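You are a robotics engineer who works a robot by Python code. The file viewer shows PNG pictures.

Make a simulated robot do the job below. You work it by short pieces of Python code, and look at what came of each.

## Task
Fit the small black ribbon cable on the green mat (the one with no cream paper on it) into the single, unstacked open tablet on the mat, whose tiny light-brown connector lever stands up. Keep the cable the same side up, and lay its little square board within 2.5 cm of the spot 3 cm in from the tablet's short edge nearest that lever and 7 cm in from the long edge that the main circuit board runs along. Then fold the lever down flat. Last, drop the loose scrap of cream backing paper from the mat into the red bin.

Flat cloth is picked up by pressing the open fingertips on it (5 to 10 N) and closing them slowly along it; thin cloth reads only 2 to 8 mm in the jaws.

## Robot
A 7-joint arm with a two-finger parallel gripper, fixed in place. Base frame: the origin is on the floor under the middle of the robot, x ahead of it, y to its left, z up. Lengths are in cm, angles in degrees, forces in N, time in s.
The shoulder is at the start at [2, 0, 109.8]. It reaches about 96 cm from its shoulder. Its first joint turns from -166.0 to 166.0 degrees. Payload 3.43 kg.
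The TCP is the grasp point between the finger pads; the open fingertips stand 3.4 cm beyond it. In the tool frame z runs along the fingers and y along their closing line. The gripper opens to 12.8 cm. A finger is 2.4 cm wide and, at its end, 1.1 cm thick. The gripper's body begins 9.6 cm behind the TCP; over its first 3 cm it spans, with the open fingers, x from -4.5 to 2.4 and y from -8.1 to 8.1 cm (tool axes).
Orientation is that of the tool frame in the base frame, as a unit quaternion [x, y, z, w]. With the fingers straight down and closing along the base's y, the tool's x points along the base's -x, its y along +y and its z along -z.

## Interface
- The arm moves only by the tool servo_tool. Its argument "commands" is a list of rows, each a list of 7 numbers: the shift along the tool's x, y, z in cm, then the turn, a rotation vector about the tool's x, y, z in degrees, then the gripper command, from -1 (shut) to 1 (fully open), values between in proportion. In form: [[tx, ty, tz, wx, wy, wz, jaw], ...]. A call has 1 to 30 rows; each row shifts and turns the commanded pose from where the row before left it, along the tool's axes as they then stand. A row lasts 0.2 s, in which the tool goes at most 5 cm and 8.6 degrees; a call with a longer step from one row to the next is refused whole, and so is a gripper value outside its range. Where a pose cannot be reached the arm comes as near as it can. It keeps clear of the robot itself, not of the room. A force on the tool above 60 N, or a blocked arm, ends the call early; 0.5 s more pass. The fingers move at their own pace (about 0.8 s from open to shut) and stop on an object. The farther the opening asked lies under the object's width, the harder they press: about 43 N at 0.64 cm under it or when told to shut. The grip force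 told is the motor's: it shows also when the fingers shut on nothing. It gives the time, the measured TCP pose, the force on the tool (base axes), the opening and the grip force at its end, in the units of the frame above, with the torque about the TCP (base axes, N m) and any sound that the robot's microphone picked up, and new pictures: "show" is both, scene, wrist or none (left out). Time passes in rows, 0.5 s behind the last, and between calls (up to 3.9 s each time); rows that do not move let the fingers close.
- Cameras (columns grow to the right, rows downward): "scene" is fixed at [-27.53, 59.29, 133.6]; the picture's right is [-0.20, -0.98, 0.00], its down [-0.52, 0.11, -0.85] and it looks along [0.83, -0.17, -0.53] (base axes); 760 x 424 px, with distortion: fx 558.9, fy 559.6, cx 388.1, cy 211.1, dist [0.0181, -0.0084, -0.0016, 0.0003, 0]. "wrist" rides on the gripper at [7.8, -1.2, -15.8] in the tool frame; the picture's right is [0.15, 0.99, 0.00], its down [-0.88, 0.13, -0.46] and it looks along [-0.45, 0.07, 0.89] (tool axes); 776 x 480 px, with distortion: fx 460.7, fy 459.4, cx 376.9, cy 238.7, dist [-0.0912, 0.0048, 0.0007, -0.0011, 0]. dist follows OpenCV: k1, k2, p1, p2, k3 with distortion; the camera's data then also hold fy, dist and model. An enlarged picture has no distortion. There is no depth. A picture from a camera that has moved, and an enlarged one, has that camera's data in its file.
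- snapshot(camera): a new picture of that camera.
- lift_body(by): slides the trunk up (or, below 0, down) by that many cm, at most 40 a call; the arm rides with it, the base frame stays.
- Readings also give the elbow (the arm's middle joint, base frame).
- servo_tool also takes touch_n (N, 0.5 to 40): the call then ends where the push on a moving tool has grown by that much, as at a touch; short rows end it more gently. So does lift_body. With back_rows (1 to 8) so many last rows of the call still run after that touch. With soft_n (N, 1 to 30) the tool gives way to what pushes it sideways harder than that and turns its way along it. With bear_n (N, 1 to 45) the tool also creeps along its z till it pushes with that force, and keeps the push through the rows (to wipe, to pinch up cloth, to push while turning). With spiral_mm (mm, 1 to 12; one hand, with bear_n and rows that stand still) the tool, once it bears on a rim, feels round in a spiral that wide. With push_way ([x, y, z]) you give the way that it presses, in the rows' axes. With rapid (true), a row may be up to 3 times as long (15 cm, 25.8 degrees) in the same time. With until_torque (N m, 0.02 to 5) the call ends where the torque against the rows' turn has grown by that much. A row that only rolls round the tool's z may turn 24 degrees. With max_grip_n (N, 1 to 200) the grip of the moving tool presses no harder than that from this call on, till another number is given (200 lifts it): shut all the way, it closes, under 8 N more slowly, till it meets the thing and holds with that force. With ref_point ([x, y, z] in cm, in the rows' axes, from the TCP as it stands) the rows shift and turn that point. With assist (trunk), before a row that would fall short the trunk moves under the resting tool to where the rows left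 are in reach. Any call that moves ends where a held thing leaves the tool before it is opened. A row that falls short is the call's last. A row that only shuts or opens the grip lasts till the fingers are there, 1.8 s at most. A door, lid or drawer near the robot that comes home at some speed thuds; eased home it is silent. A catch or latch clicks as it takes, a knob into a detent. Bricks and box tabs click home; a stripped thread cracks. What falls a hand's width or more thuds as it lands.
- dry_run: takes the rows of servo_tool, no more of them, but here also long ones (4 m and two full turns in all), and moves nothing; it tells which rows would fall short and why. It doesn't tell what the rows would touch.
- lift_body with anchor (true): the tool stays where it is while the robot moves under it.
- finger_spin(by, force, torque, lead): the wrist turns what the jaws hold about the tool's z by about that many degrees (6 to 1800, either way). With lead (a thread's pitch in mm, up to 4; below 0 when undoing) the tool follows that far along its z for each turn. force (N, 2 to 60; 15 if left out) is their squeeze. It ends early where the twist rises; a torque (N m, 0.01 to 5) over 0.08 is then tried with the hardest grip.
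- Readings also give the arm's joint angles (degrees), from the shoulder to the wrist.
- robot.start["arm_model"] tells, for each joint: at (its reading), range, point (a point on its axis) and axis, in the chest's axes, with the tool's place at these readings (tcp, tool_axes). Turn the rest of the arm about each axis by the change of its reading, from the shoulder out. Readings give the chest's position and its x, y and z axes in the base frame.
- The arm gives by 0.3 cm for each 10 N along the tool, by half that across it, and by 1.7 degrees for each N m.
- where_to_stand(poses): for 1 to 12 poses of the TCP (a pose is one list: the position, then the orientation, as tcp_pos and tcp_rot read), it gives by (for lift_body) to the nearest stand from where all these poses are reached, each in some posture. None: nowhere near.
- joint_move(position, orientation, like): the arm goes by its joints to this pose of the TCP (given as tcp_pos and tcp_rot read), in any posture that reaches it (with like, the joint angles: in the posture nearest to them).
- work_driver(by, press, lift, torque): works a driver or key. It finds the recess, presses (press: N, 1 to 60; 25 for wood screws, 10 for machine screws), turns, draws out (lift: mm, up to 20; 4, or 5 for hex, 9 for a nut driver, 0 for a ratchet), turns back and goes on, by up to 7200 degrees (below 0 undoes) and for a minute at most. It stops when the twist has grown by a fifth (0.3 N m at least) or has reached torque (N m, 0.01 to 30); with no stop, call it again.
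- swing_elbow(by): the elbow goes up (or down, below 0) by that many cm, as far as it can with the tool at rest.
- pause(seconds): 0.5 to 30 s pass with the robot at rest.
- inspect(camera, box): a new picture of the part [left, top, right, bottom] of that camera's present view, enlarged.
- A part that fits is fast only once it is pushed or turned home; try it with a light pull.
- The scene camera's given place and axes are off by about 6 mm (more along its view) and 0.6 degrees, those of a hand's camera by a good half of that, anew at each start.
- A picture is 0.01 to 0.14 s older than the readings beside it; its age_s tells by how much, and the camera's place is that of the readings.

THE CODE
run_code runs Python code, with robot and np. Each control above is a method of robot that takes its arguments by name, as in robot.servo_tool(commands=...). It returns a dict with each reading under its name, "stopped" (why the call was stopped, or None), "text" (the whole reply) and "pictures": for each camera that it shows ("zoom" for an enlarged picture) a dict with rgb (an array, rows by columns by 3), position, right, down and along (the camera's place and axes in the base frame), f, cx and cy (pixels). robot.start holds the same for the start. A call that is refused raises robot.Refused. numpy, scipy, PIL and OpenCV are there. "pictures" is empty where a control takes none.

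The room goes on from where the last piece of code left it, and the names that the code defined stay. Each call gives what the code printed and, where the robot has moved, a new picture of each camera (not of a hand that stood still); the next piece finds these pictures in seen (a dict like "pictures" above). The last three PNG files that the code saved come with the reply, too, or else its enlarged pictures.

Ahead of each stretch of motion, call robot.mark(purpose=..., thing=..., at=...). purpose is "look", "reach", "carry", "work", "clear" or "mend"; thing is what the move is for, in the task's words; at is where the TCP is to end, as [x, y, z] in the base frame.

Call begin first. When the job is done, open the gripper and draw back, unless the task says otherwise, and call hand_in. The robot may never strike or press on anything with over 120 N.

Request:
begin()

```text
The code runs in /workdir/runs/start0.
clock: 0.0
tcp_pos: [45.13, 13.71, 111.76]
tcp_rot: [0.0, 1.0, 0.001, 0.0]
contact_force: [-0.6, -0.2, 0.6]
torque: [-0.03, 0.02, 0.01]
width: 12.81
gripper_force: 0.1
joint angles: [-13.1, 11.8, 5.2, 96.4, -1.1, 71.9, 18.6]
elbow: [12.27, 2.73, 144.12]
trunk travel left (down, up): [-16.1, 16.3]
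chest position: [0.05, -0.06, 109.76]
chest axes: [[1.0, 0.0, 0.0], [0.0, 1.0, 0.0], [0.0, 0.0, 1.0]]
at 0 s; pictures: scene, wrist
```

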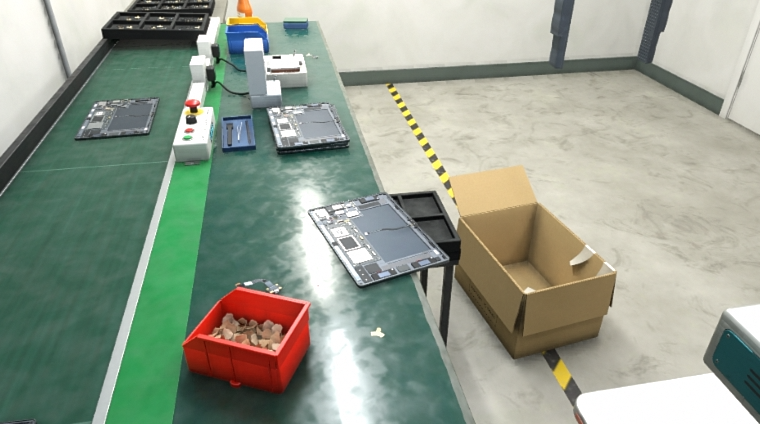

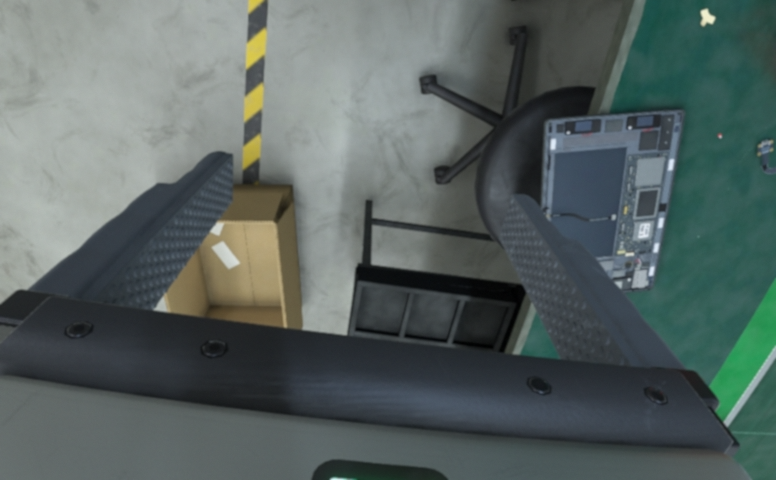

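```python
import json
for k,v in robot.start.items():
    if k!='pictures': print(k, v)
for k,p in robot.start['pictures'].items():
    print(k,{a:b for a,b in p.items() if a!='rgb'})
r1=robot.inspect(camera='scene',box=[295,180,465,295])
r2=robot.inspect(camera='scene',box=[220,262,300,312])
r3=robot.inspect(camera='wrist',box=[530,95,700,300])
```

```text
stopped None
text clock: 0.0
tcp_pos: [45.13, 13.71, 111.76]
tcp_rot: [0.0, 1.0, 0.001, 0.0]
contact_force: [-0.6, -0.2, 0.6]
torque: [-0.03, 0.02, 0.01]
width: 12.81
gripper_force: 0.1
joint angles: [-13.1, 11.8, 5.2, 96.4, -1.1, 71.9, 18.6]
elbow: [12.27, 2.73, 144.12]
trunk travel left (down, up): [-16.1, 16.3]
chest position: [0.05, -0.06, 109.76]
chest axes: [[1.0, 0.0, 0.0], [0.0, 1.0, 0.0], [0.0, 0.0, 1.0]]
clock 0.0
tcp_pos [45.13, 13.71, 111.76]
tcp_rot [0.0, 1.0, 0.001, 0.0]
contact_force [-0.6, -0.2, 0.6]
torque [-0.03, 0.02, 0.01]
width 12.81
gripper_force 0.1
joint angles [-13.1, 11.8, 5.2, 96.4, -1.1, 71.9, 18.6]
elbow [12.27, 2.73, 144.12]
trunk travel left (down, up) [-16.1, 16.3]
chest position [0.05, -0.06, 109.76]
chest axes [[1.0, 0.0, 0.0], [0.0, 1.0, 0.0], [0.0, 0.0, 1.0]]
arm_model {'at': [-13.1, 11.77, 5.25, 96.4, -1.12, 71.88, 18.59], 'range': [[-164.0, 164.0], [-84.0, 118.0], [-147.0, 147.0], [2.0, 147.0], [-164.0, 164.0], [-115.0, 115.0], [-172.0, 172.0]], 'point': [[2.0, 0.0, -15.0], [2.0, 0.0, 0.0], [4.15, 0.5, 10.57], [12.5, 2.78, 34.51], [23.67, 6.47, 34.45], [45.11, 13.68, 27.05], [45.11, 13.68, 20.05]], 'axis': [[0.0, 0.0, -1.0], [-0.2267, 0.974, 0.0], [0.1987, 0.0463, 0.979], [-0.313, 0.9496, 0.0187], [0.9008, 0.303, -0.311], [-0.3188, 0.9478, 0.0001], [0.0, 0.0001, -1.0]], 'slides': [False, False, False, False, False, False, False], 'tcp': [45.11, 13.68, 1.95], 'tool_axes': [[-1.0,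 -0.0001, 0.0], [-0.0001, 1.0, 0.0001], [0.0, 0.0001, -1.0]]}
scene {'position': array([-27.53,  59.29, 133.6 ]), 'right': array([-0.2049, -0.9788,  0.    ]), 'down': array([-0.5165,  0.1081, -0.8495]), 'along': array([ 0.8314, -0.174 , -0.5277]), 'f': 558.9, 'cx': 388.1, 'cy': 211.1, 'fy': 559.6, 'dist': array([ 0.0181, -0.0084, -0.0016,  0.0003,  0.    ]), 'model': 'radial', 'age_s': 0.028}
wrist {'position': array([ 37.38,  12.37, 127.41]), 'right': array([-0.1464,  0.9892, -0.0011]), 'down': array([0.8801, 0.1307, 0.4563]), 'along': array([ 0.4515,  0.0658, -0.8898]), 'f': 460.7, 'cx': 376.9, 'cy': 238.7, 'fy': 459.4, 'dist': array([-0.0912,  0.0048,  0.0007, -0.0011,  0.    ]), 'model': 'radial', 'age_s': 0.029}
at 0 s; pictures: 002_zoom.png, 003_zoom.png, 004_zoom.png
```

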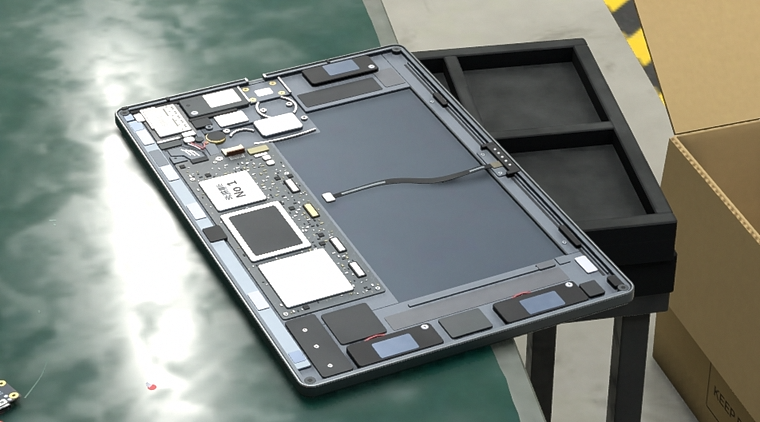

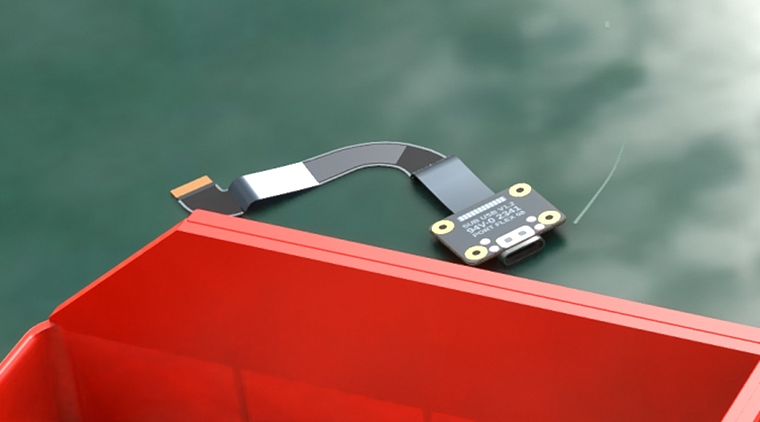

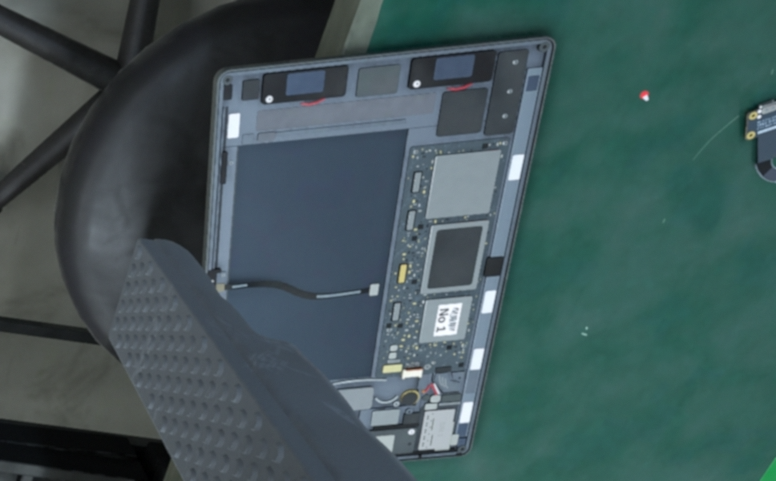

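```python
import cv2
from PIL import Image
from scipy.spatial.transform import Rotation as Rot
def ray(p,u,v):
    f=p['f']; fy=p.get('fy',f)
    if 'dist' in p and p['dist'] is not None:
        K=np.array([[f,0,p['cx']],[0,fy,p['cy']],[0,0,1.]])
        x,y=cv2.undistortPoints(np.array([[[u,v]]],float),K,np.array(p['dist'],float))[0,0]
    else:
        x=(u-p['cx'])/f; y=(v-p['cy'])/fy
    d=x*np.array(p['right'])+y*np.array(p['down'])+np.array(p['along'])
    return np.array(p['position'],float), d/np.linalg.norm(d)
def onz(p,u,v,z):
    o,d=ray(p,u,v); return o+d*(z-o[2])/d[2]
def proj(p,X):
    X=np.array(X,float)-np.array(p['position'])
    x,y,z=X@np.array(p['right']),X@np.array(p['down']),X@np.array(p['along'])
    x/=z;y/=z
    if 'dist' in p and p['dist'] is not None:
        k1,k2,p1,p2,k3=p['dist']; r2=x*x+y*y
        s=1+k1*r2+k2*r2*r2+k3*r2**3
        x,y=x*s+2*p1*x*y+p2*(r2+2*x*x), y*s+p1*(r2+2*y*y)+2*p2*x*y
    return np.array([p['cx']+p['f']*x,p['cy']+p.get('fy',p['f'])*y])
def tri(obs):
    A=np.zeros((3,3));b=np.zeros(3);rs=[]
    for p,u,v in obs:
        o,d=ray(p,u,v);M=np.eye(3)-np.outer(d,d);A+=M;b+=M@o;rs.append((o,M))
    X=np.linalg.solve(A,b)
    return X,[round(float(np.linalg.norm(M@(X-o))),3) for o,M in rs]
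np.set_printoptions(precision=3,suppress=True)
S0=robot.start['pictures']['scene'];W0=robot.start['pictures']['wrist']
Z1=r1['pictures']['zoom'];Z2=r2['pictures']['zoom'];Z3=r3['pictures']['zoom']
print({a:b for a,b in Z1.items() if a!='rgb'})
for n,a,b in [('corner near left',(303,388),(553,41)),('corner near right',(634,295),(217,72)),('far left',(117,113),(471,454)),('white plug',(328,198),(374,290)),('red speck',(151,386),(644,96)),('yellow',(311,210),(403,272)),('lever',(234,151),(412,373))]:
    print(n,tri([(Z1,*a),(Z3,*b)]))
print('scrap',tri([(S0,377,333),(W0,707,17)]))
print('board hole',tri([(Z2,519,190),(Z3,751,135)]),tri([(Z2,548,218),(Z3,753,116)]))
r4=robot.inspect(camera='scene',box=[310,185,390,235])
r5=robot.inspect(camera='scene',box=[350,315,410,350])
r6=robot.inspect(camera='scene',box=[160,10,400,170])
```

```text
{'position': array([-27.53,  59.29, 133.6 ]), 'right': array([-0.205, -0.979,  0.   ]), 'down': array([-0.516,  0.108, -0.85 ]), 'along': array([ 0.831, -0.174, -0.528]), 'f': 2049.9, 'cx': 409.7, 'cy': 113.9, 'age_s': 0.028}
corner near left (array([42.102, 49.312, 75.581]), [0.263, 0.263])
corner near right (array([45.954, 33.064, 75.501]), [0.091, 0.091])
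far left (array([65.794, 55.399, 76.133]), [0.307, 0.307])
white plug (array([56.434, 45.7  , 75.627]), [0.274, 0.274])
red speck (array([44.137, 55.765, 75.038]), [0.368, 0.368])
yellow (array([55.091, 46.742, 75.905]), [0.326, 0.326])
lever (array([61.084, 49.771, 75.963]), [0.335, 0.335])
scrap (array([31.737, 48.328, 74.901]), [0.272, 0.272])
board hole (array([45.242, 62.236, 75.313]), [0.456, 0.456]) (array([44.277, 61.734, 75.338]), [0.436, 0.436])
at 0 s; pictures: 005_zoom.png, 006_zoom.png, 007_zoom.png
```

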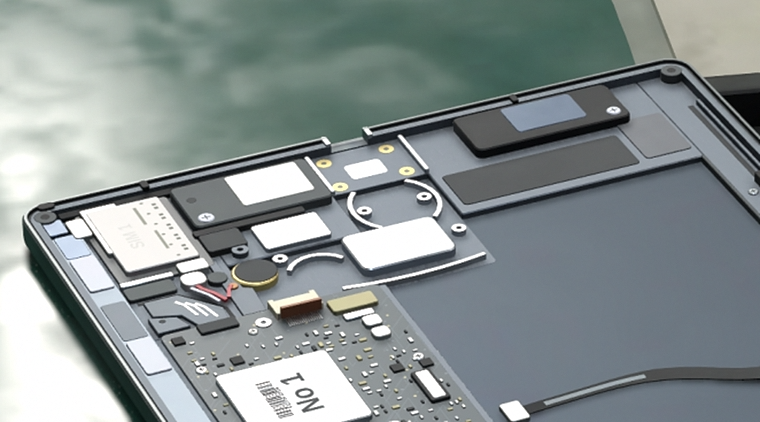

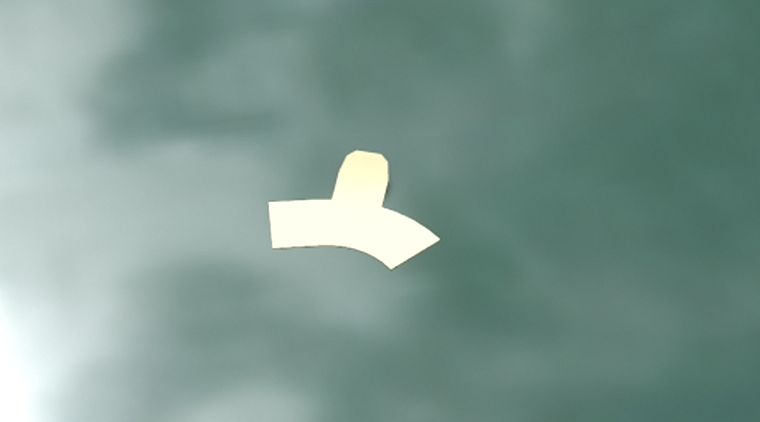

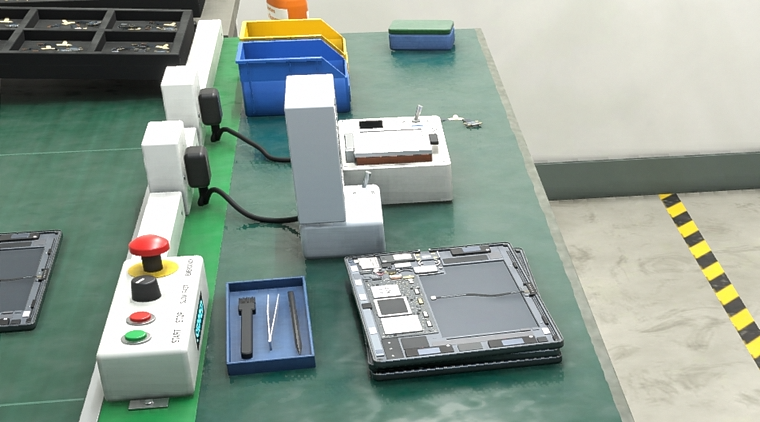

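```python
Z4=r4['pictures']['zoom'];Z5=r5['pictures']['zoom']
r7=robot.inspect(camera='scene',box=[328,198,368,228]);Z7=r7['pictures']['zoom']
r8=robot.inspect(camera='scene',box=[234,274,284,298]);Z8=r8['pictures']['zoom']
r9=robot.inspect(camera='wrist',box=[590,235,670,295]);Z9=r9['pictures']['zoom']
for n,uv,z in [('h1',(442,227),75.3),('h2',(519,190),75.3),('h3',(548,218),75.3),('h4',(476,253),75.3),('tipL',(171,191),75.1),('tipR',(208,176),75.1),('bendout',(240,215),75.1),('b',(455,157),75.6)]:
    print(n,onz(Z2,*uv,z))
for n,uv,z in [('p1',(324,163),75.5),('p2',(386,149),75.5),('p3',(407,171),75.5),('p4',(340,187),75.5),('connL',(268,302),75.6),('connR',(315,290),75.6),('cornerL',(27,208),75.8),('cornerR',(676,58),75.8)]:
    print(n,onz(Z4,*uv,z))
for n,uv in [('nl',(301,392)),('nr',(638,297)),('fl',(113,111)),('fr',(400,43))]:
    print(n,onz(Z1,*uv,75.8))
for n,uv,z in [('binA',(183,344),82),('binB',(280,354),82),('binC',(310,303),82),('binD',(239,287),82),('botB',(282,393),75),('botC',(310,345),75),('botA',(190,372),75)]:
    print(n,onz(S0,*uv,z))
```

```text
h1 [45.022 64.013 75.3  ]
h2 [45.844 62.526 75.3  ]
h3 [44.877 62.014 75.3  ]
h4 [44.112 63.4   75.3  ]
tipL [47.449 69.152 75.1  ]
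tipR [47.771 68.457 75.1  ]
bendout [46.434 67.834 75.1  ]
b [46.738 63.688 75.6  ]
p1 [68.345 48.399 75.5  ]
p2 [68.683 46.859 75.5  ]
p3 [67.577 46.523 75.5  ]
p4 [67.181 48.181 75.5  ]
connL [62.4   50.501 75.6  ]
connR [62.681 49.391 75.6  ]
cornerL [67.256 55.509 75.8  ]
cornerR [71.026 39.304 75.8  ]
nl [41.889 49.632 75.8  ]
nr [45.483 33.113 75.8  ]
fl [67.079 55.724 75.8  ]
fr [71.089 39.211 75.8  ]
binA [27.934 74.157 82.   ]
binB [23.692 62.255 82.   ]
binC [32.418 57.783 82.   ]
binD [37.956 67.441 82.   ]
botB [23.689 62.698 75.   ]
botC [31.508 58.376 75.   ]
botA [29.843 74.725 75.   ]
at 0 s; pictures: 008_zoom.png, 009_zoom.png, 010_zoom.png
```

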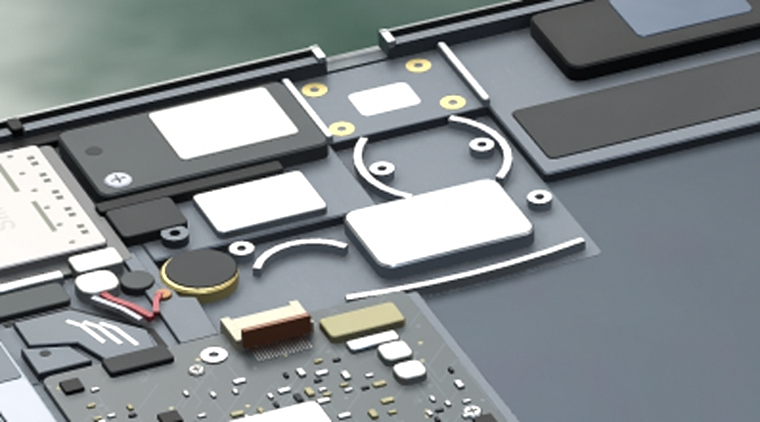

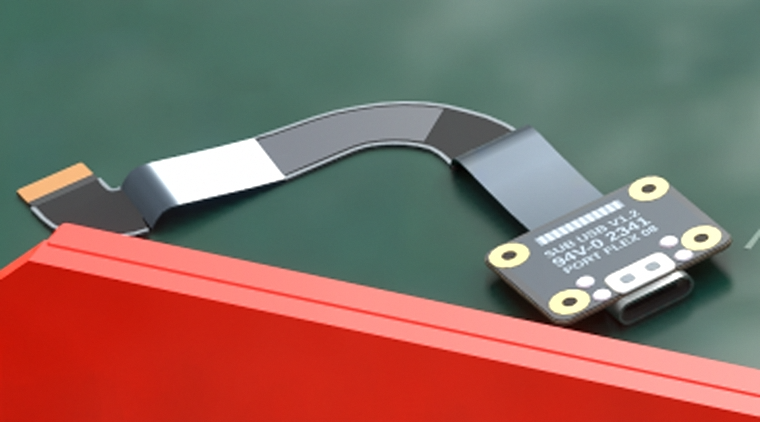

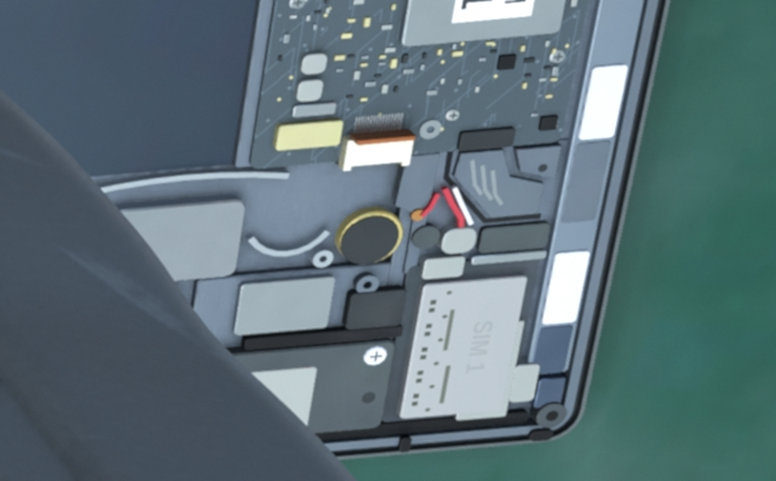

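```python
ra=robot.inspect(camera='wrist',box=[130,130,290,260]);Za=ra['pictures']['zoom']
rb=robot.inspect(camera='wrist',box=[470,180,630,310]);Zb=rb['pictures']['zoom']
rc=robot.inspect(camera='scene',box=[266,102,306,126]);Zc=rc['pictures']['zoom']
for uv in [(462,424),(410,280),(377,190),(340,90),(475,424),(385,190)]:
    print(uv,onz(S0,*uv,75))
```

```text
(462, 424) [14.359 41.235 75.   ]
(410, 280) [42.88  40.844 75.   ]
(377, 190) [73.543 40.535 75.   ]
(340, 90) [135.991  40.015  75.   ]
(475, 424) [14.034 39.669 75.   ]
(385, 190) [73.196 38.879 75.   ]
at 0 s; pictures: 011_zoom.png, 012_zoom.png, 013_zoom.png
```

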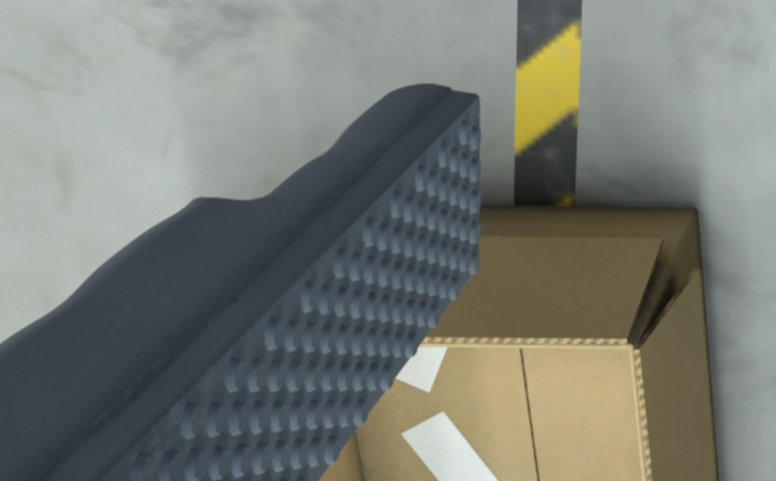

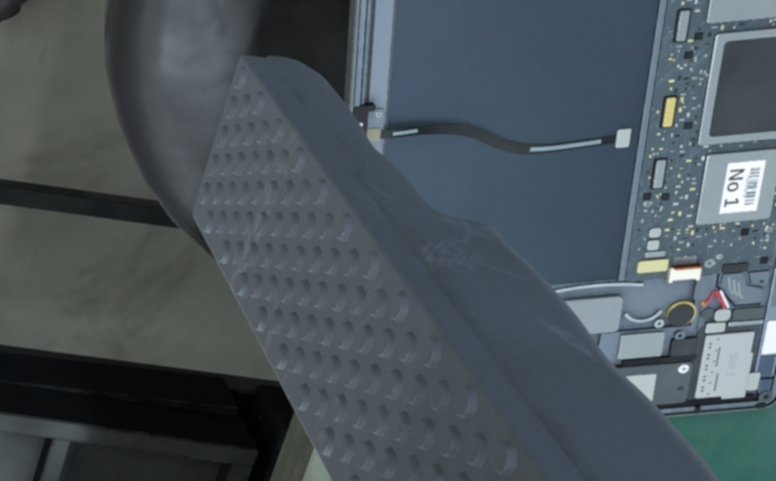

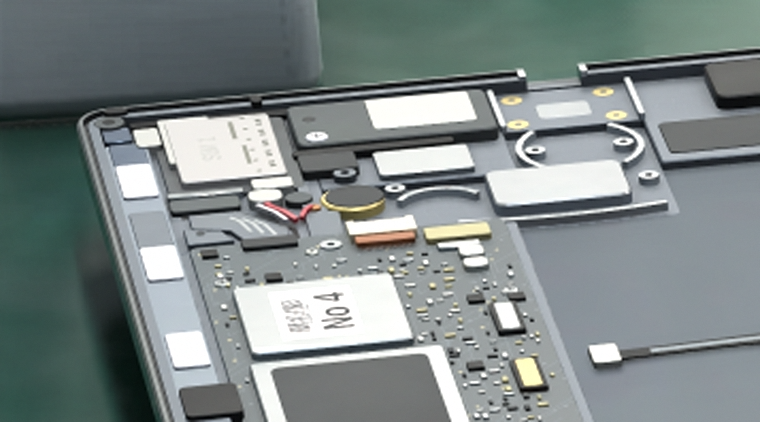

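```python
def pose(r): return np.array(r['tcp_pos'],float), Rot.from_quat(r['tcp_rot']).as_matrix()
P0,R0=pose(robot.start)
def tool_on_y(p,u,v,y,P,R):
    o,d=ray(p,u,v);o=R.T@(o-P);d=R.T@d
    return o+d*(y-o[1])/d[1]
for uv in [(479,95),(479,268),(105,478),(325,478)]: print('L',tool_on_y(Za,*uv,-6.405,P0,R0))
for uv in [(243,56),(194,215),(540,478),(334,478)]: print('R',tool_on_y(Zb,*uv,6.405,P0,R0))
def crop(p,box,s,name):
    im=Image.fromarray(np.asarray(p['rgb']).astype('uint8')).crop(box)
    im=im.resize((int(im.width*s),int(im.height*s)),Image.BICUBIC);im.save(name)
crop(Zc,(320,190,450,270),6,'a.png')
crop(Z7,(195,280,345,375),6,'b.png')
crop(Z9,(310,95,450,195),6,'c.png')
```

```text
L [ 1.529 -6.405  2.531]
L [-0.62  -6.405  2.559]
L [ 1.517 -6.405 -6.187]
L [-0.644 -6.405 -2.447]
R [0.566 6.405 5.247]
R [-1.9    6.405  5.275]
R [ 0.544  6.405 -4.323]
R [-1.839  6.405 -1.094]
at 0 s; pictures: a.png, b.png, c.png
```

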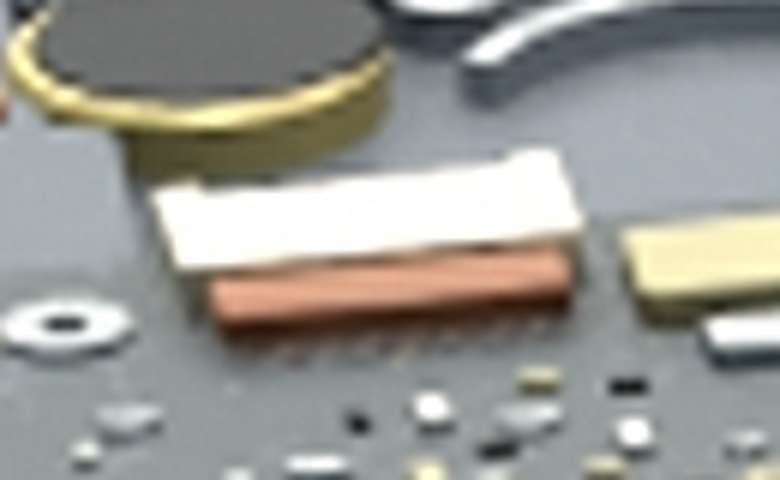

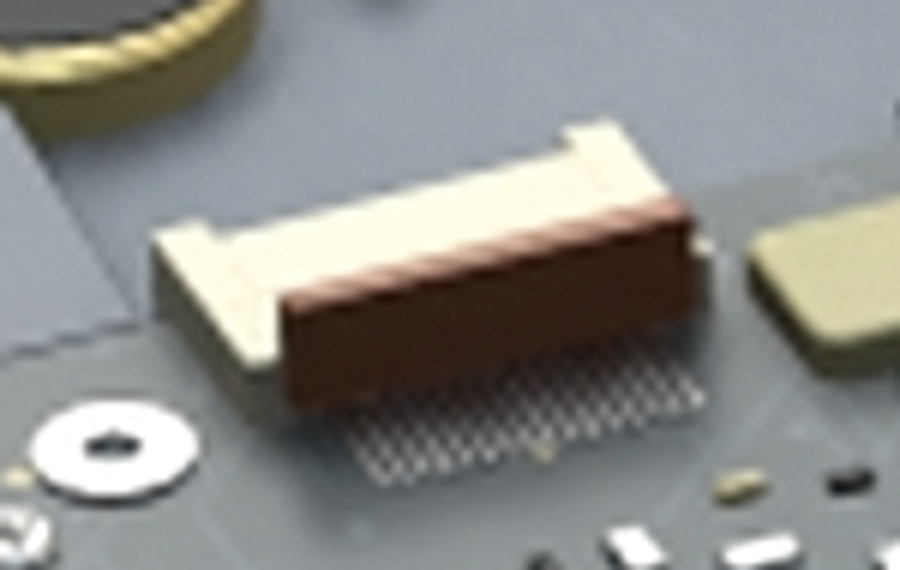

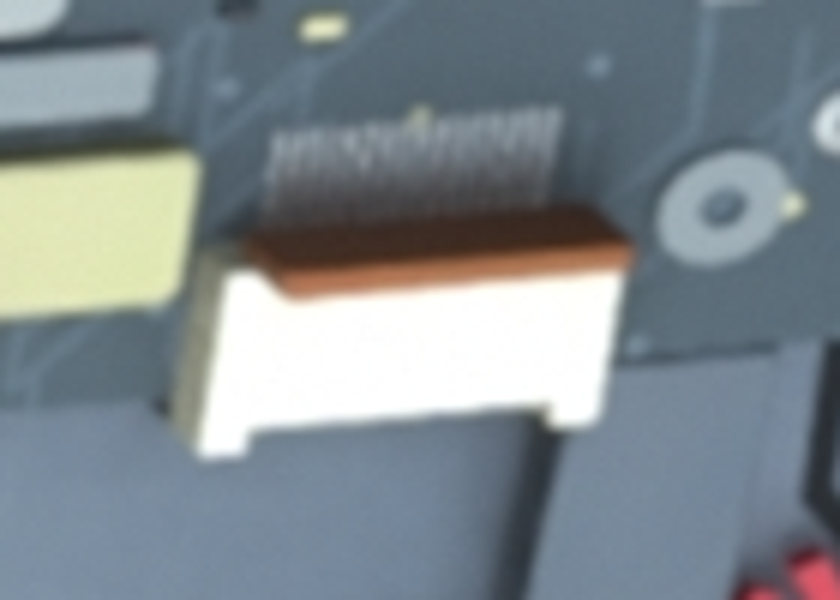

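```python
def zoom(cam,box): return robot.inspect(camera=cam,box=[int(round(b)) for b in box])['pictures']['zoom']
FL=zoom('wrist',[168,130,298,210]);FR=zoom('wrist',[443,170,573,250])
for p in (FL,FR): print({a:b for a,b in p.items() if a!='rgb'})
print(R0.T@(W0['position']-P0),R0.T@W0['right'],R0.T@W0['down'],R0.T@W0['along'])
```

```text
{'position': array([ 37.38,  12.37, 127.41]), 'right': array([-0.146,  0.989, -0.001]), 'down': array([0.88 , 0.131, 0.456]), 'along': array([ 0.452,  0.066, -0.89 ]), 'f': 2651.9, 'cx': 1231.1, 'cy': 645.2, 'age_s': 0.029}
{'position': array([ 37.38,  12.37, 127.41]), 'right': array([-0.146,  0.989, -0.001]), 'down': array([0.88 , 0.131, 0.456]), 'along': array([ 0.452,  0.066, -0.89 ]), 'f': 2666.8, 'cx': -383.8, 'cy': 411.0, 'age_s': 0.029}
[  7.75   -1.309 -15.653] [0.146 0.989 0.003] [-0.88   0.132 -0.456] [-0.452  0.064  0.89 ]
at 0 s; pictures: 014_zoom.png, 015_zoom.png
```

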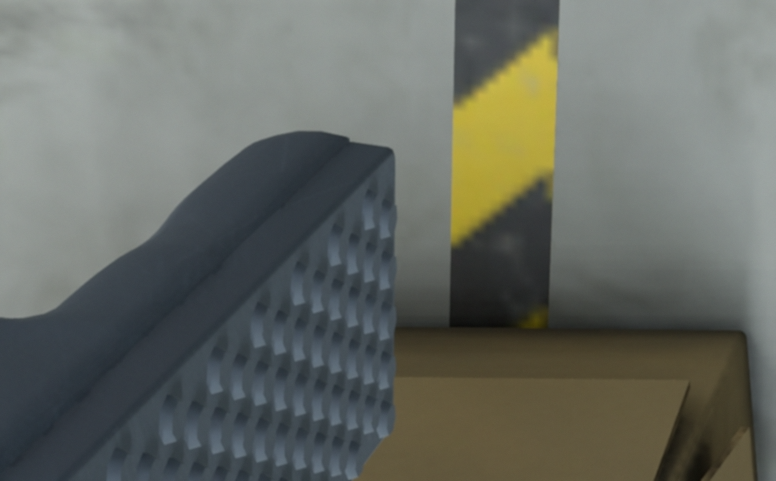

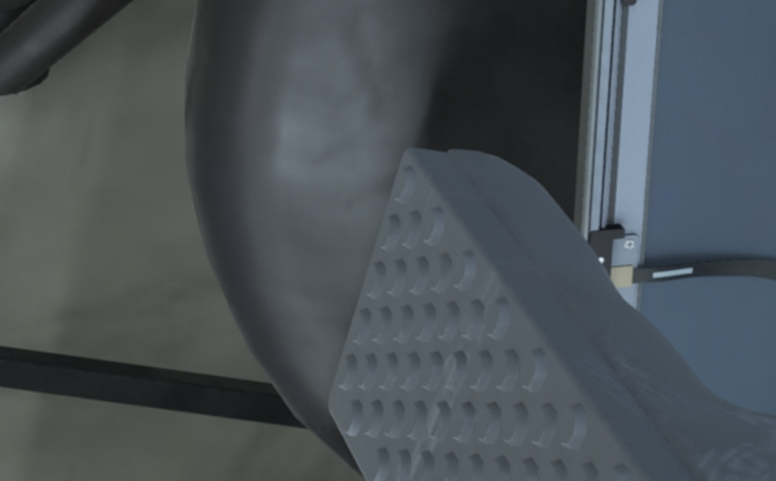

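```python
from scipy.optimize import least_squares
C0=R0.T@(W0['position']-P0); A0=np.c_[R0.T@W0['right'],R0.T@W0['down'],R0.T@W0['along']]
def ncoord(p,u,v):
    o,d=ray(p,u,v); c=np.array([d@p['right'],d@p['down'],d@p['along']]); return c/c[2]
cor=[(ncoord(FL,394,149),(1,-1)),(ncoord(FL,394,428),(-1,-1)),(ncoord(FR,407,147),(1,1)),(ncoord(FR,328,404),(-1,1))]
edg=[(ncoord(Za,105,478),(1,-1)),(ncoord(Za,322,478),(-1,-1)),(ncoord(Zb,540,478),(1,1)),(ncoord(Zb,334,478),(-1,1))]
def res(x):
    C=C0+x[:3];A=Rot.from_rotvec(np.radians(x[3:6])).as_matrix()@A0;hw=x[6];hy=x[7];zt=x[8]
    out=[]
    def pr(X):
        c=A.T@(np.array(X)-C);return c[:2]/c[2]
    for n,(sx,sy) in cor: out+=list((pr([sx*hw,sy*hy,zt])-n[:2])*2650/3)
    for n,(sx,sy) in edg:
        a=pr([sx*hw,sy*hy,zt]);b=pr([sx*hw,sy*hy,-3]);t=(b-a)/np.linalg.norm(b-a);e=n[:2]-a
        out.append((t[0]*e[1]-t[1]*e[0])*2650/8)
    out+=list(x[:3]/0.3)+list(x[3:6]/0.35)+[(hw-1.2)/0.1,(hy-6.405)/0.1,(zt-3.4)/0.05]
    return out
s=least_squares(res,[0,0,0,0,0,0,1.2,6.4,3.4]);print(s.x,np.array(res(s.x)))
def Rtool(az,tilt):
    return Rot.from_euler('z',az,degrees=True).as_matrix()@Rot.from_euler('y',-tilt,degrees=True).as_matrix()@np.diag([-1.,1,-1])
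print(Rtool(30,30))
EDGE=np.array([1.2,0,3.4])
def row(Pa,Ra,Pb,Rb,j):
    return list(map(float,list(Ra.T@(Pb-Pa))+list(np.degrees(Rot.from_matrix(Ra.T@Rb).as_rotvec()))+[j]))
def jaw(w): return w/12.8*2-1
for tilt in (25,30,35):
    seq=[((45,63,80),30),((45,63,75),30),((45,63,80),30),((65.9,48,80),70),((65.9,48,75.7),70),((65.9,48,75.7),80)]
    rows=[];Pa,Ra=P0,R0
    for X,az in seq:
        Rb=Rtool(az,tilt);Pb=np.array(X)-Rb@EDGE
        print(tilt,X,az,'wrist dist',np.linalg.norm(Pb-25.1*Rb[:,2]-[2,0,109.8]).round(1))
        rows.append(row(Pa,Ra,Pb,Rb,0));Pa,Ra=Pb,Rb
    print(robot.dry_run(commands=rows)['text'])
```

```text
[ 0.047  0.42  -0.36  -0.063 -0.026 -0.089  1.139  6.293  3.41 ] [ 0.124  0.163 -0.384 -0.24   0.053 -0.116  0.198  0.112  0.199  0.175
  0.447 -0.635  0.158  1.401 -1.2   -0.18  -0.074 -0.253 -0.614 -1.123
  0.2  ]
[[-0.75  -0.5    0.433]
 [-0.433  0.866  0.25 ]
 [-0.5    0.    -0.866]]
25 (45, 63, 80) 30 wrist dist 66.7
25 (45, 63, 75) 30 wrist dist 67.1
25 (45, 63, 80) 30 wrist dist 66.7
25 (65.9, 48, 80) 70 wrist dist 71.1
25 (65.9, 48, 75.7) 70 wrist dist 71.4
25 (65.9, 48, 75.7) 80 wrist dist 72.7
would fall short: row 6 (row 6: the arm is stretched; short by 0.4 cm and 7.0 degrees; no clear posture reaches the last pose from here; it does with the tool turned by [-5.0, -27.0, -13.0] degrees about the base axes; with assist the robot looks for a place from which the rows are in reach)
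30 (45, 63, 80) 30 wrist dist 64.8
30 (45, 63, 75) 30 wrist dist 65.3
30 (45, 63, 80) 30 wrist dist 64.8
30 (65.9, 48, 80) 70 wrist dist 69.4
30 (65.9, 48, 75.7) 70 wrist dist 69.8
30 (65.9, 48, 75.7) 80 wrist dist 71.4
every row is in reach
35 (45, 63, 80) 30 wrist dist 63.0
35 (45, 63, 75) 30 wrist dist 63.7
35 (45, 63, 80) 30 wrist dist 63.0
35 (65.9, 48, 80) 70 wrist dist 67.8
35 (65.9, 48, 75.7) 70 wrist dist 68.3
35 (65.9, 48, 75.7) 80 wrist dist 70.2
every row is in reach
at 0 s; pictures: scene, wrist
```

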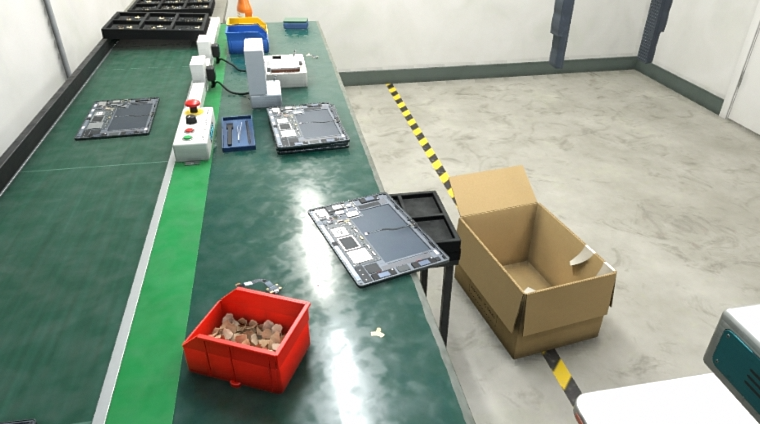

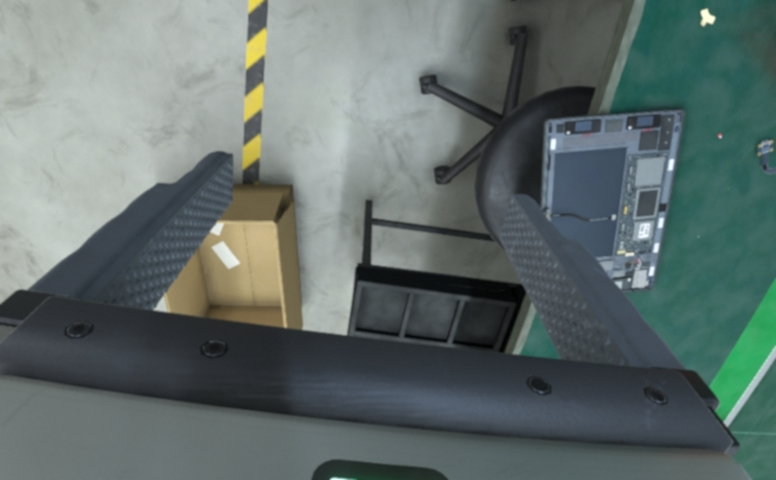

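```python
CAL=dict(C=C0+s.x[:3],A=Rot.from_rotvec(np.radians(s.x[3:6])).as_matrix()@A0)
last=robot.start; JAW=1.0; LOG=[]
def edge(r=None):
    P,R=pose(r or last); return P+R@EDGE
def path_rows(ctrl,Rb,jb,n,ease=True,rot_end=1.0,start=None,ja=None):
    """Bezier path of the fingertips' low edge from the present pose through ctrl points."""
    Pa,Ra=start if start is not None else pose(last)
    ja=JAW if ja is None else ja
    pts=[Pa+Ra@EDGE]+[np.array(c,float) for c in ctrl]
    def bez(t):
        q=pts
        while len(q)>1: q=[a+(b-a)*t for a,b in zip(q,q[1:])]
        return q[0]
    ts=np.linspace(0,1,400);B=np.array([bez(t) for t in ts]);L=np.r_[0,np.cumsum(np.linalg.norm(np.diff(B,axis=0),axis=1))]
    rv=Rot.from_matrix(Ra.T@Rb).as_rotvec();rows=[];Pp,Rp=Pa,Ra
    for i in range(1,n+1):
        t=i/n;u=(0.5*t+0.5*(3*t*t-2*t**3)) if ease=='half' else (3*t*t-2*t**3 if ease else t)
        E=bez(np.interp(u*L[-1],L,ts)) if L[-1]>1e-6 else pts[0]
        w=min(1,u/rot_end)
        R=Ra@Rot.from_rotvec(rv*w).as_matrix();P=E-R@EDGE
        rows.append(row(Pp,Rp,P,R,ja+(jb-ja)*w));Pp,Rp=P,R
    return rows
def report(r):
    P,R=pose(r);z=R[:,2]
    print('t',r['clock'],'edge',edge(r),'az %.1f tilt %.1f roll %.2f'%(np.degrees(np.arctan2(-R[0,1],R[1,1])),np.degrees(np.arccos(-z[2])),np.degrees(np.arcsin(R[2,1]))),'F',r['contact_force'],'T',r['torque'],'w',r['width'],'g',r['gripper_force'],'stop',r['stopped'])
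    extra=[l for l in r['text'].split('\n') if not l.startswith(('clock','tcp_','contact_f','torque','width','gripper_f','chest axes','trunk'))]
    print('   ',' | '.join(extra))
def run(rows,**k):
    global last,JAW
    last=robot.servo_tool(commands=rows,**k);JAW=rows[-1][6];LOG.append(last);report(last);return last
def tcp_for(E,R): return [float(x) for x in np.array(E)-R@EDGE]
Rg=Rtool(30,30);E1=np.array([44.3,62.5,80.0])
rows=path_rows([[43,54,96],E1],Rg,jaw(4.0),20,rot_end=0.9)
a=np.array(rows);print(np.linalg.norm(a[:,:3],axis=1).max(),np.linalg.norm(a[:,3:6],axis=1).max())
d=robot.dry_run(commands=rows);print(d['text'])
if 'every row' in d['text']:
    robot.mark(purpose='reach',thing='small black ribbon cable',at=tcp_for([44.9,62.9,75.05],Rg))
    run(rows)
```

```text
4.2813068282067865 3.501620050395299
every row is in reach
t 4.5 edge [44.278 62.365 79.843] az 29.8 tilt 29.8 roll -0.15 F [0.0, 0.7, 0.9] T [-0.01, 0.02, -0.03] w 4.0 g 0.0 stop None
    joint angles: [-60.0, 62.5, 1.9, 64.3, -33.1, 31.2, 55.8] | elbow: [18.52, 28.97, 122.97] | joints allow a turn about the tool's z of: [160.0, -240.0] | chest position: [0.05, -0.06, 109.76]
at 5 s; pictures: scene, wrist
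```

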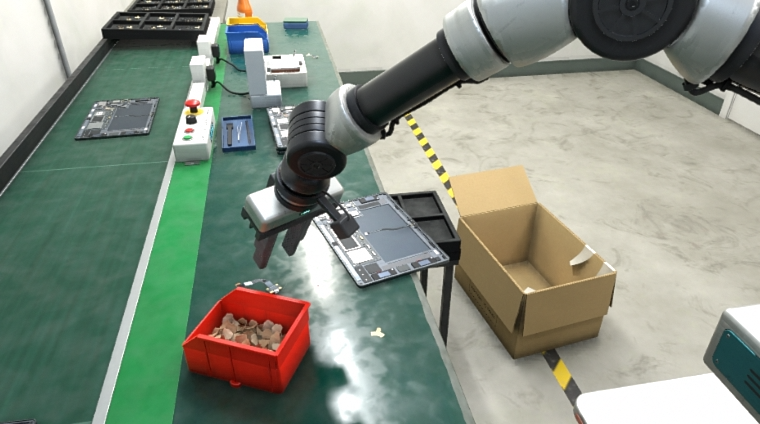

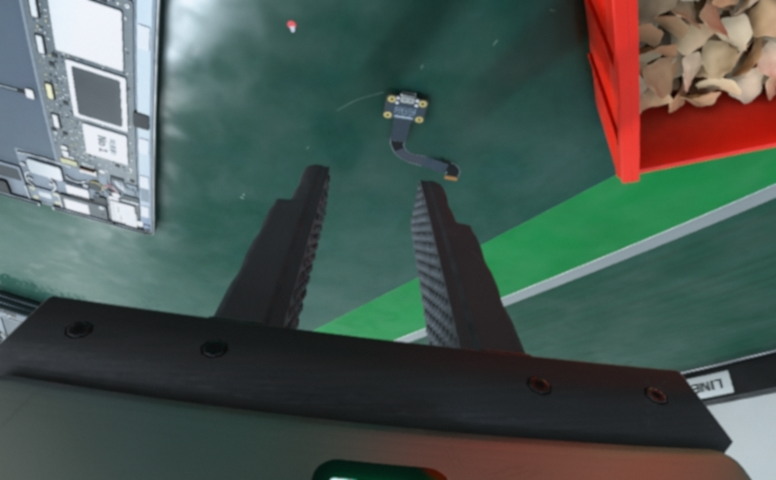

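```python
def fix(p):
    """wrist picture with the calibrated camera pose"""
    A=np.c_[p['right'],p['down'],p['along']];R=A@np.linalg.inv(A0)
    U,_,Vt=np.linalg.svd(R);R=U@Vt
    P=np.array(p['position'])-R@C0
    q=dict(p);An=R@CAL['A'];q.update(position=P+R@CAL['C'],right=An[:,0],down=An[:,1],along=An[:,2],P=P,R=R);return q
W1=seen['wrist'];st1=last
B1=zoom('wrist',[350,85,505,190]);T1=zoom('wrist',[10,135,165,240]);F1=zoom('wrist',[295,150,455,250])
print(fix(B1)['P'],last['tcp_pos'])
```

```text
[43.517 62.015 83.426] [43.71, 62.05, 83.39]
at 5 s; pictures: 023_zoom.png, 024_zoom.png, 025_zoom.png
```

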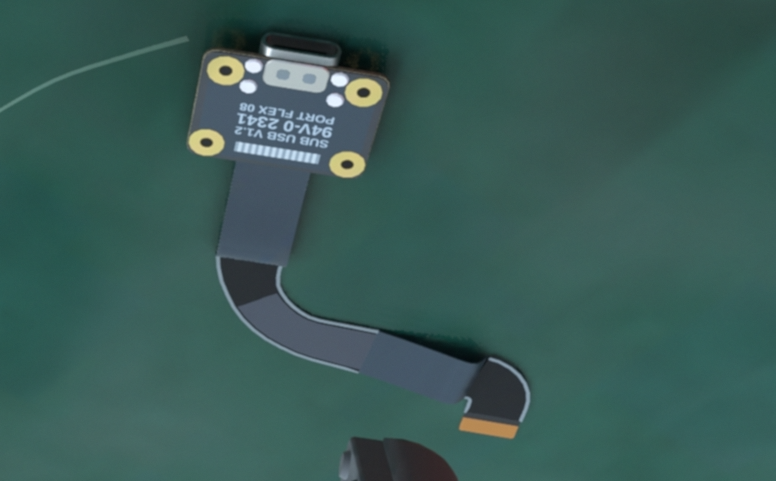

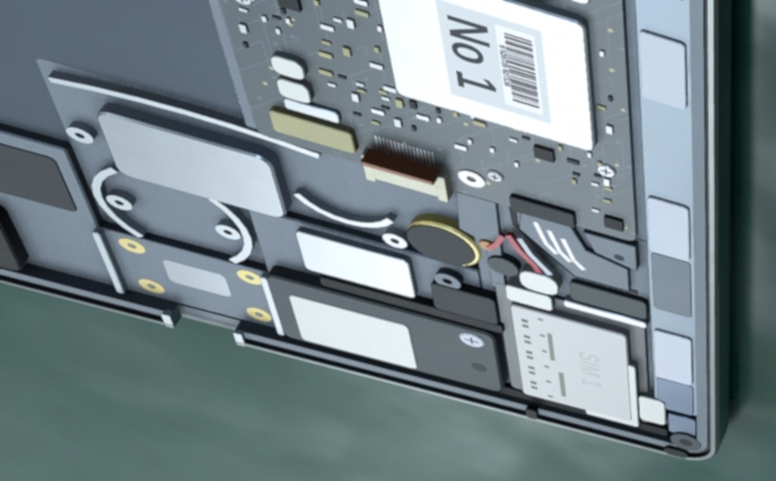

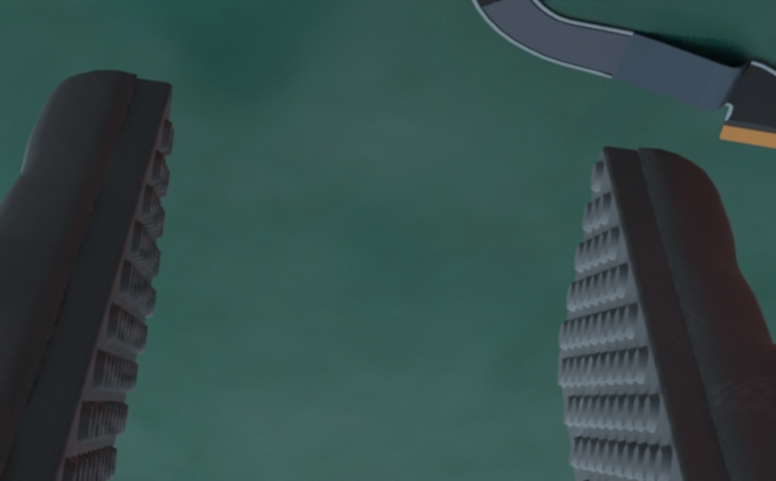

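```python
print(W1['position'],B1['position'],B1['right'],B1['along'])
sn=robot.snapshot(camera='wrist');print(sn['text']);print(sn['pictures']['wrist']['position'])
print(last['text'])
cor2=[(ncoord(F1,171,83),(1,-1)),(ncoord(F1,604,147),(1,1))]
def res(x):
    C=C0+x[:3];A=Rot.from_rotvec(np.radians(x[3:6])).as_matrix()@A0;hw=x[6];off=x[7];zt=x[8]
    out=[]
    def pr(X):
        c=A.T@(np.array(X)-C);return c[:2]/c[2]
    hy=6.4+off
    for n,(sx,sy) in cor: out+=list((pr([sx*hw,sy*hy,zt])-n[:2])*2650/3)
    for n,(sx,sy) in cor2: out+=list((pr([sx*hw,sy*(2.0+off),zt])-n[:2])*2650/3)
    for n,(sx,sy) in edg:
        a=pr([sx*hw,sy*hy,zt]);b=pr([sx*hw,sy*hy,-3]);t=(b-a)/np.linalg.norm(b-a);e=n[:2]-a
        out.append((t[0]*e[1]-t[1]*e[0])*2650/8)
    out+=list(x[:3]/0.35)+list(x[3:6]/0.35)+[(hw-1.2)/0.1,(off)/0.15,(zt-3.4)/0.05]
    return out
s=least_squares(res,[0,0,0,0,0,0,1.2,0,3.4]);print(s.x,np.array(res(s.x)))
CAL=dict(C=C0+s.x[:3],A=Rot.from_rotvec(np.radians(s.x[3:6])).as_matrix()@A0)
b=fix(B1);z3=fix(Z3)
print('w0-w1 holes',tri([(z3,751,135),(b,206,142)]),tri([(z3,753,116),(b,225,70)]))
print('w0-w1 speck',tri([(z3,644,96),(fix(W1),292,25)]))
print('w0-w1 washer',tri([(fix(Z9),430,129),(fix(T1),471,178)]),'screw',tri([(fix(Z9),375,356),(fix(T1),471,340)]),'corner',tri([(fix(Z9),551,416),(fix(T1),684,441)]))
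for uv,uv2 in [((206,142),(649,188)),((225,70),(701,238)),((363,92),(569,302)),((347,164),(508,255))]:
    print(tri([(b,*uv),(Z8,*uv2)]),onz(b,*uv,75.35))
for uv in [(459,429),(516,439)]: print('tip',onz(b,*uv,75.05))
```

```text
[31.64 53.58 93.15] [31.64 53.58 93.15] [-0.606  0.792 -0.074] [ 0.689  0.475 -0.547]
taken
[31.64 53.58 93.15]
clock: 4.5
tcp_pos: [43.71, 62.05, 83.39]
tcp_rot: [-0.249, 0.934, 0.065, 0.249]
contact_force: [0.0, 0.7, 0.9]
torque: [-0.01, 0.02, -0.03]
width: 4.0
gripper_force: 0.0
joint angles: [-60.0, 62.5, 1.9, 64.3, -33.1, 31.2, 55.8]
elbow: [18.52, 28.97, 122.97]
joints allow a turn about the tool's z of: [160.0, -240.0]
trunk travel left (down, up): [-16.1, 16.3]
chest position: [0.05, -0.06, 109.76]
chest axes: [[1.0, 0.0, 0.0], [0.0, 1.0, 0.0], [0.0, 0.0, 1.0]]
[ 0.277  0.4   -0.914 -0.05  -0.031 -0.088  1.17   0.079  3.419] [-0.075  0.283 -0.569 -0.281  0.138  0.078  0.317  0.161  0.566  0.302
 -0.302 -0.592  0.129  0.074  0.367 -0.622  0.792  1.143 -2.61  -0.143
 -0.09  -0.253 -0.303  0.526  0.373]
w0-w1 holes (array([44.77 , 63.255, 74.905]), [0.152, 0.152]) (array([43.783, 62.745, 74.941]), [0.165, 0.165])
w0-w1 speck (array([43.623, 56.677, 74.703]), [0.201, 0.201])
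w0-w1 washer (array([60.575, 51.581, 75.34 ]), [0.158, 0.158]) screw (array([64.994, 52.381, 75.505]), [0.146, 0.146]) corner (array([65.757, 56.013, 75.46 ]), [0.149, 0.149])
(array([43.29 , 62.248, 77.074]), [0.253, 0.253]) [44.303 62.889 75.35 ]
(array([42.353, 61.761, 77.122]), [0.225, 0.225]) [43.352 62.401 75.35 ]
(array([41.776, 63.122, 76.951]), [0.251, 0.251]) [42.57  63.768 75.35 ]
(array([42.692, 63.71 , 76.882]), [0.281, 0.281]) [43.473 64.338 75.35 ]
tip [46.19  68.823 75.05 ]
tip [45.815 69.543 75.05 ]
at 5 s; pictures: none, as the robot has not moved
```

```python
SF1=zoom('scene',[230,225,350,298])
M1=zoom('wrist',[230,5,390,125])
M2=zoom('wrist',[0,0,170,130])
```

```text
at 5 s; pictures: 027_zoom.png, 028_zoom.png, 029_zoom.png
```

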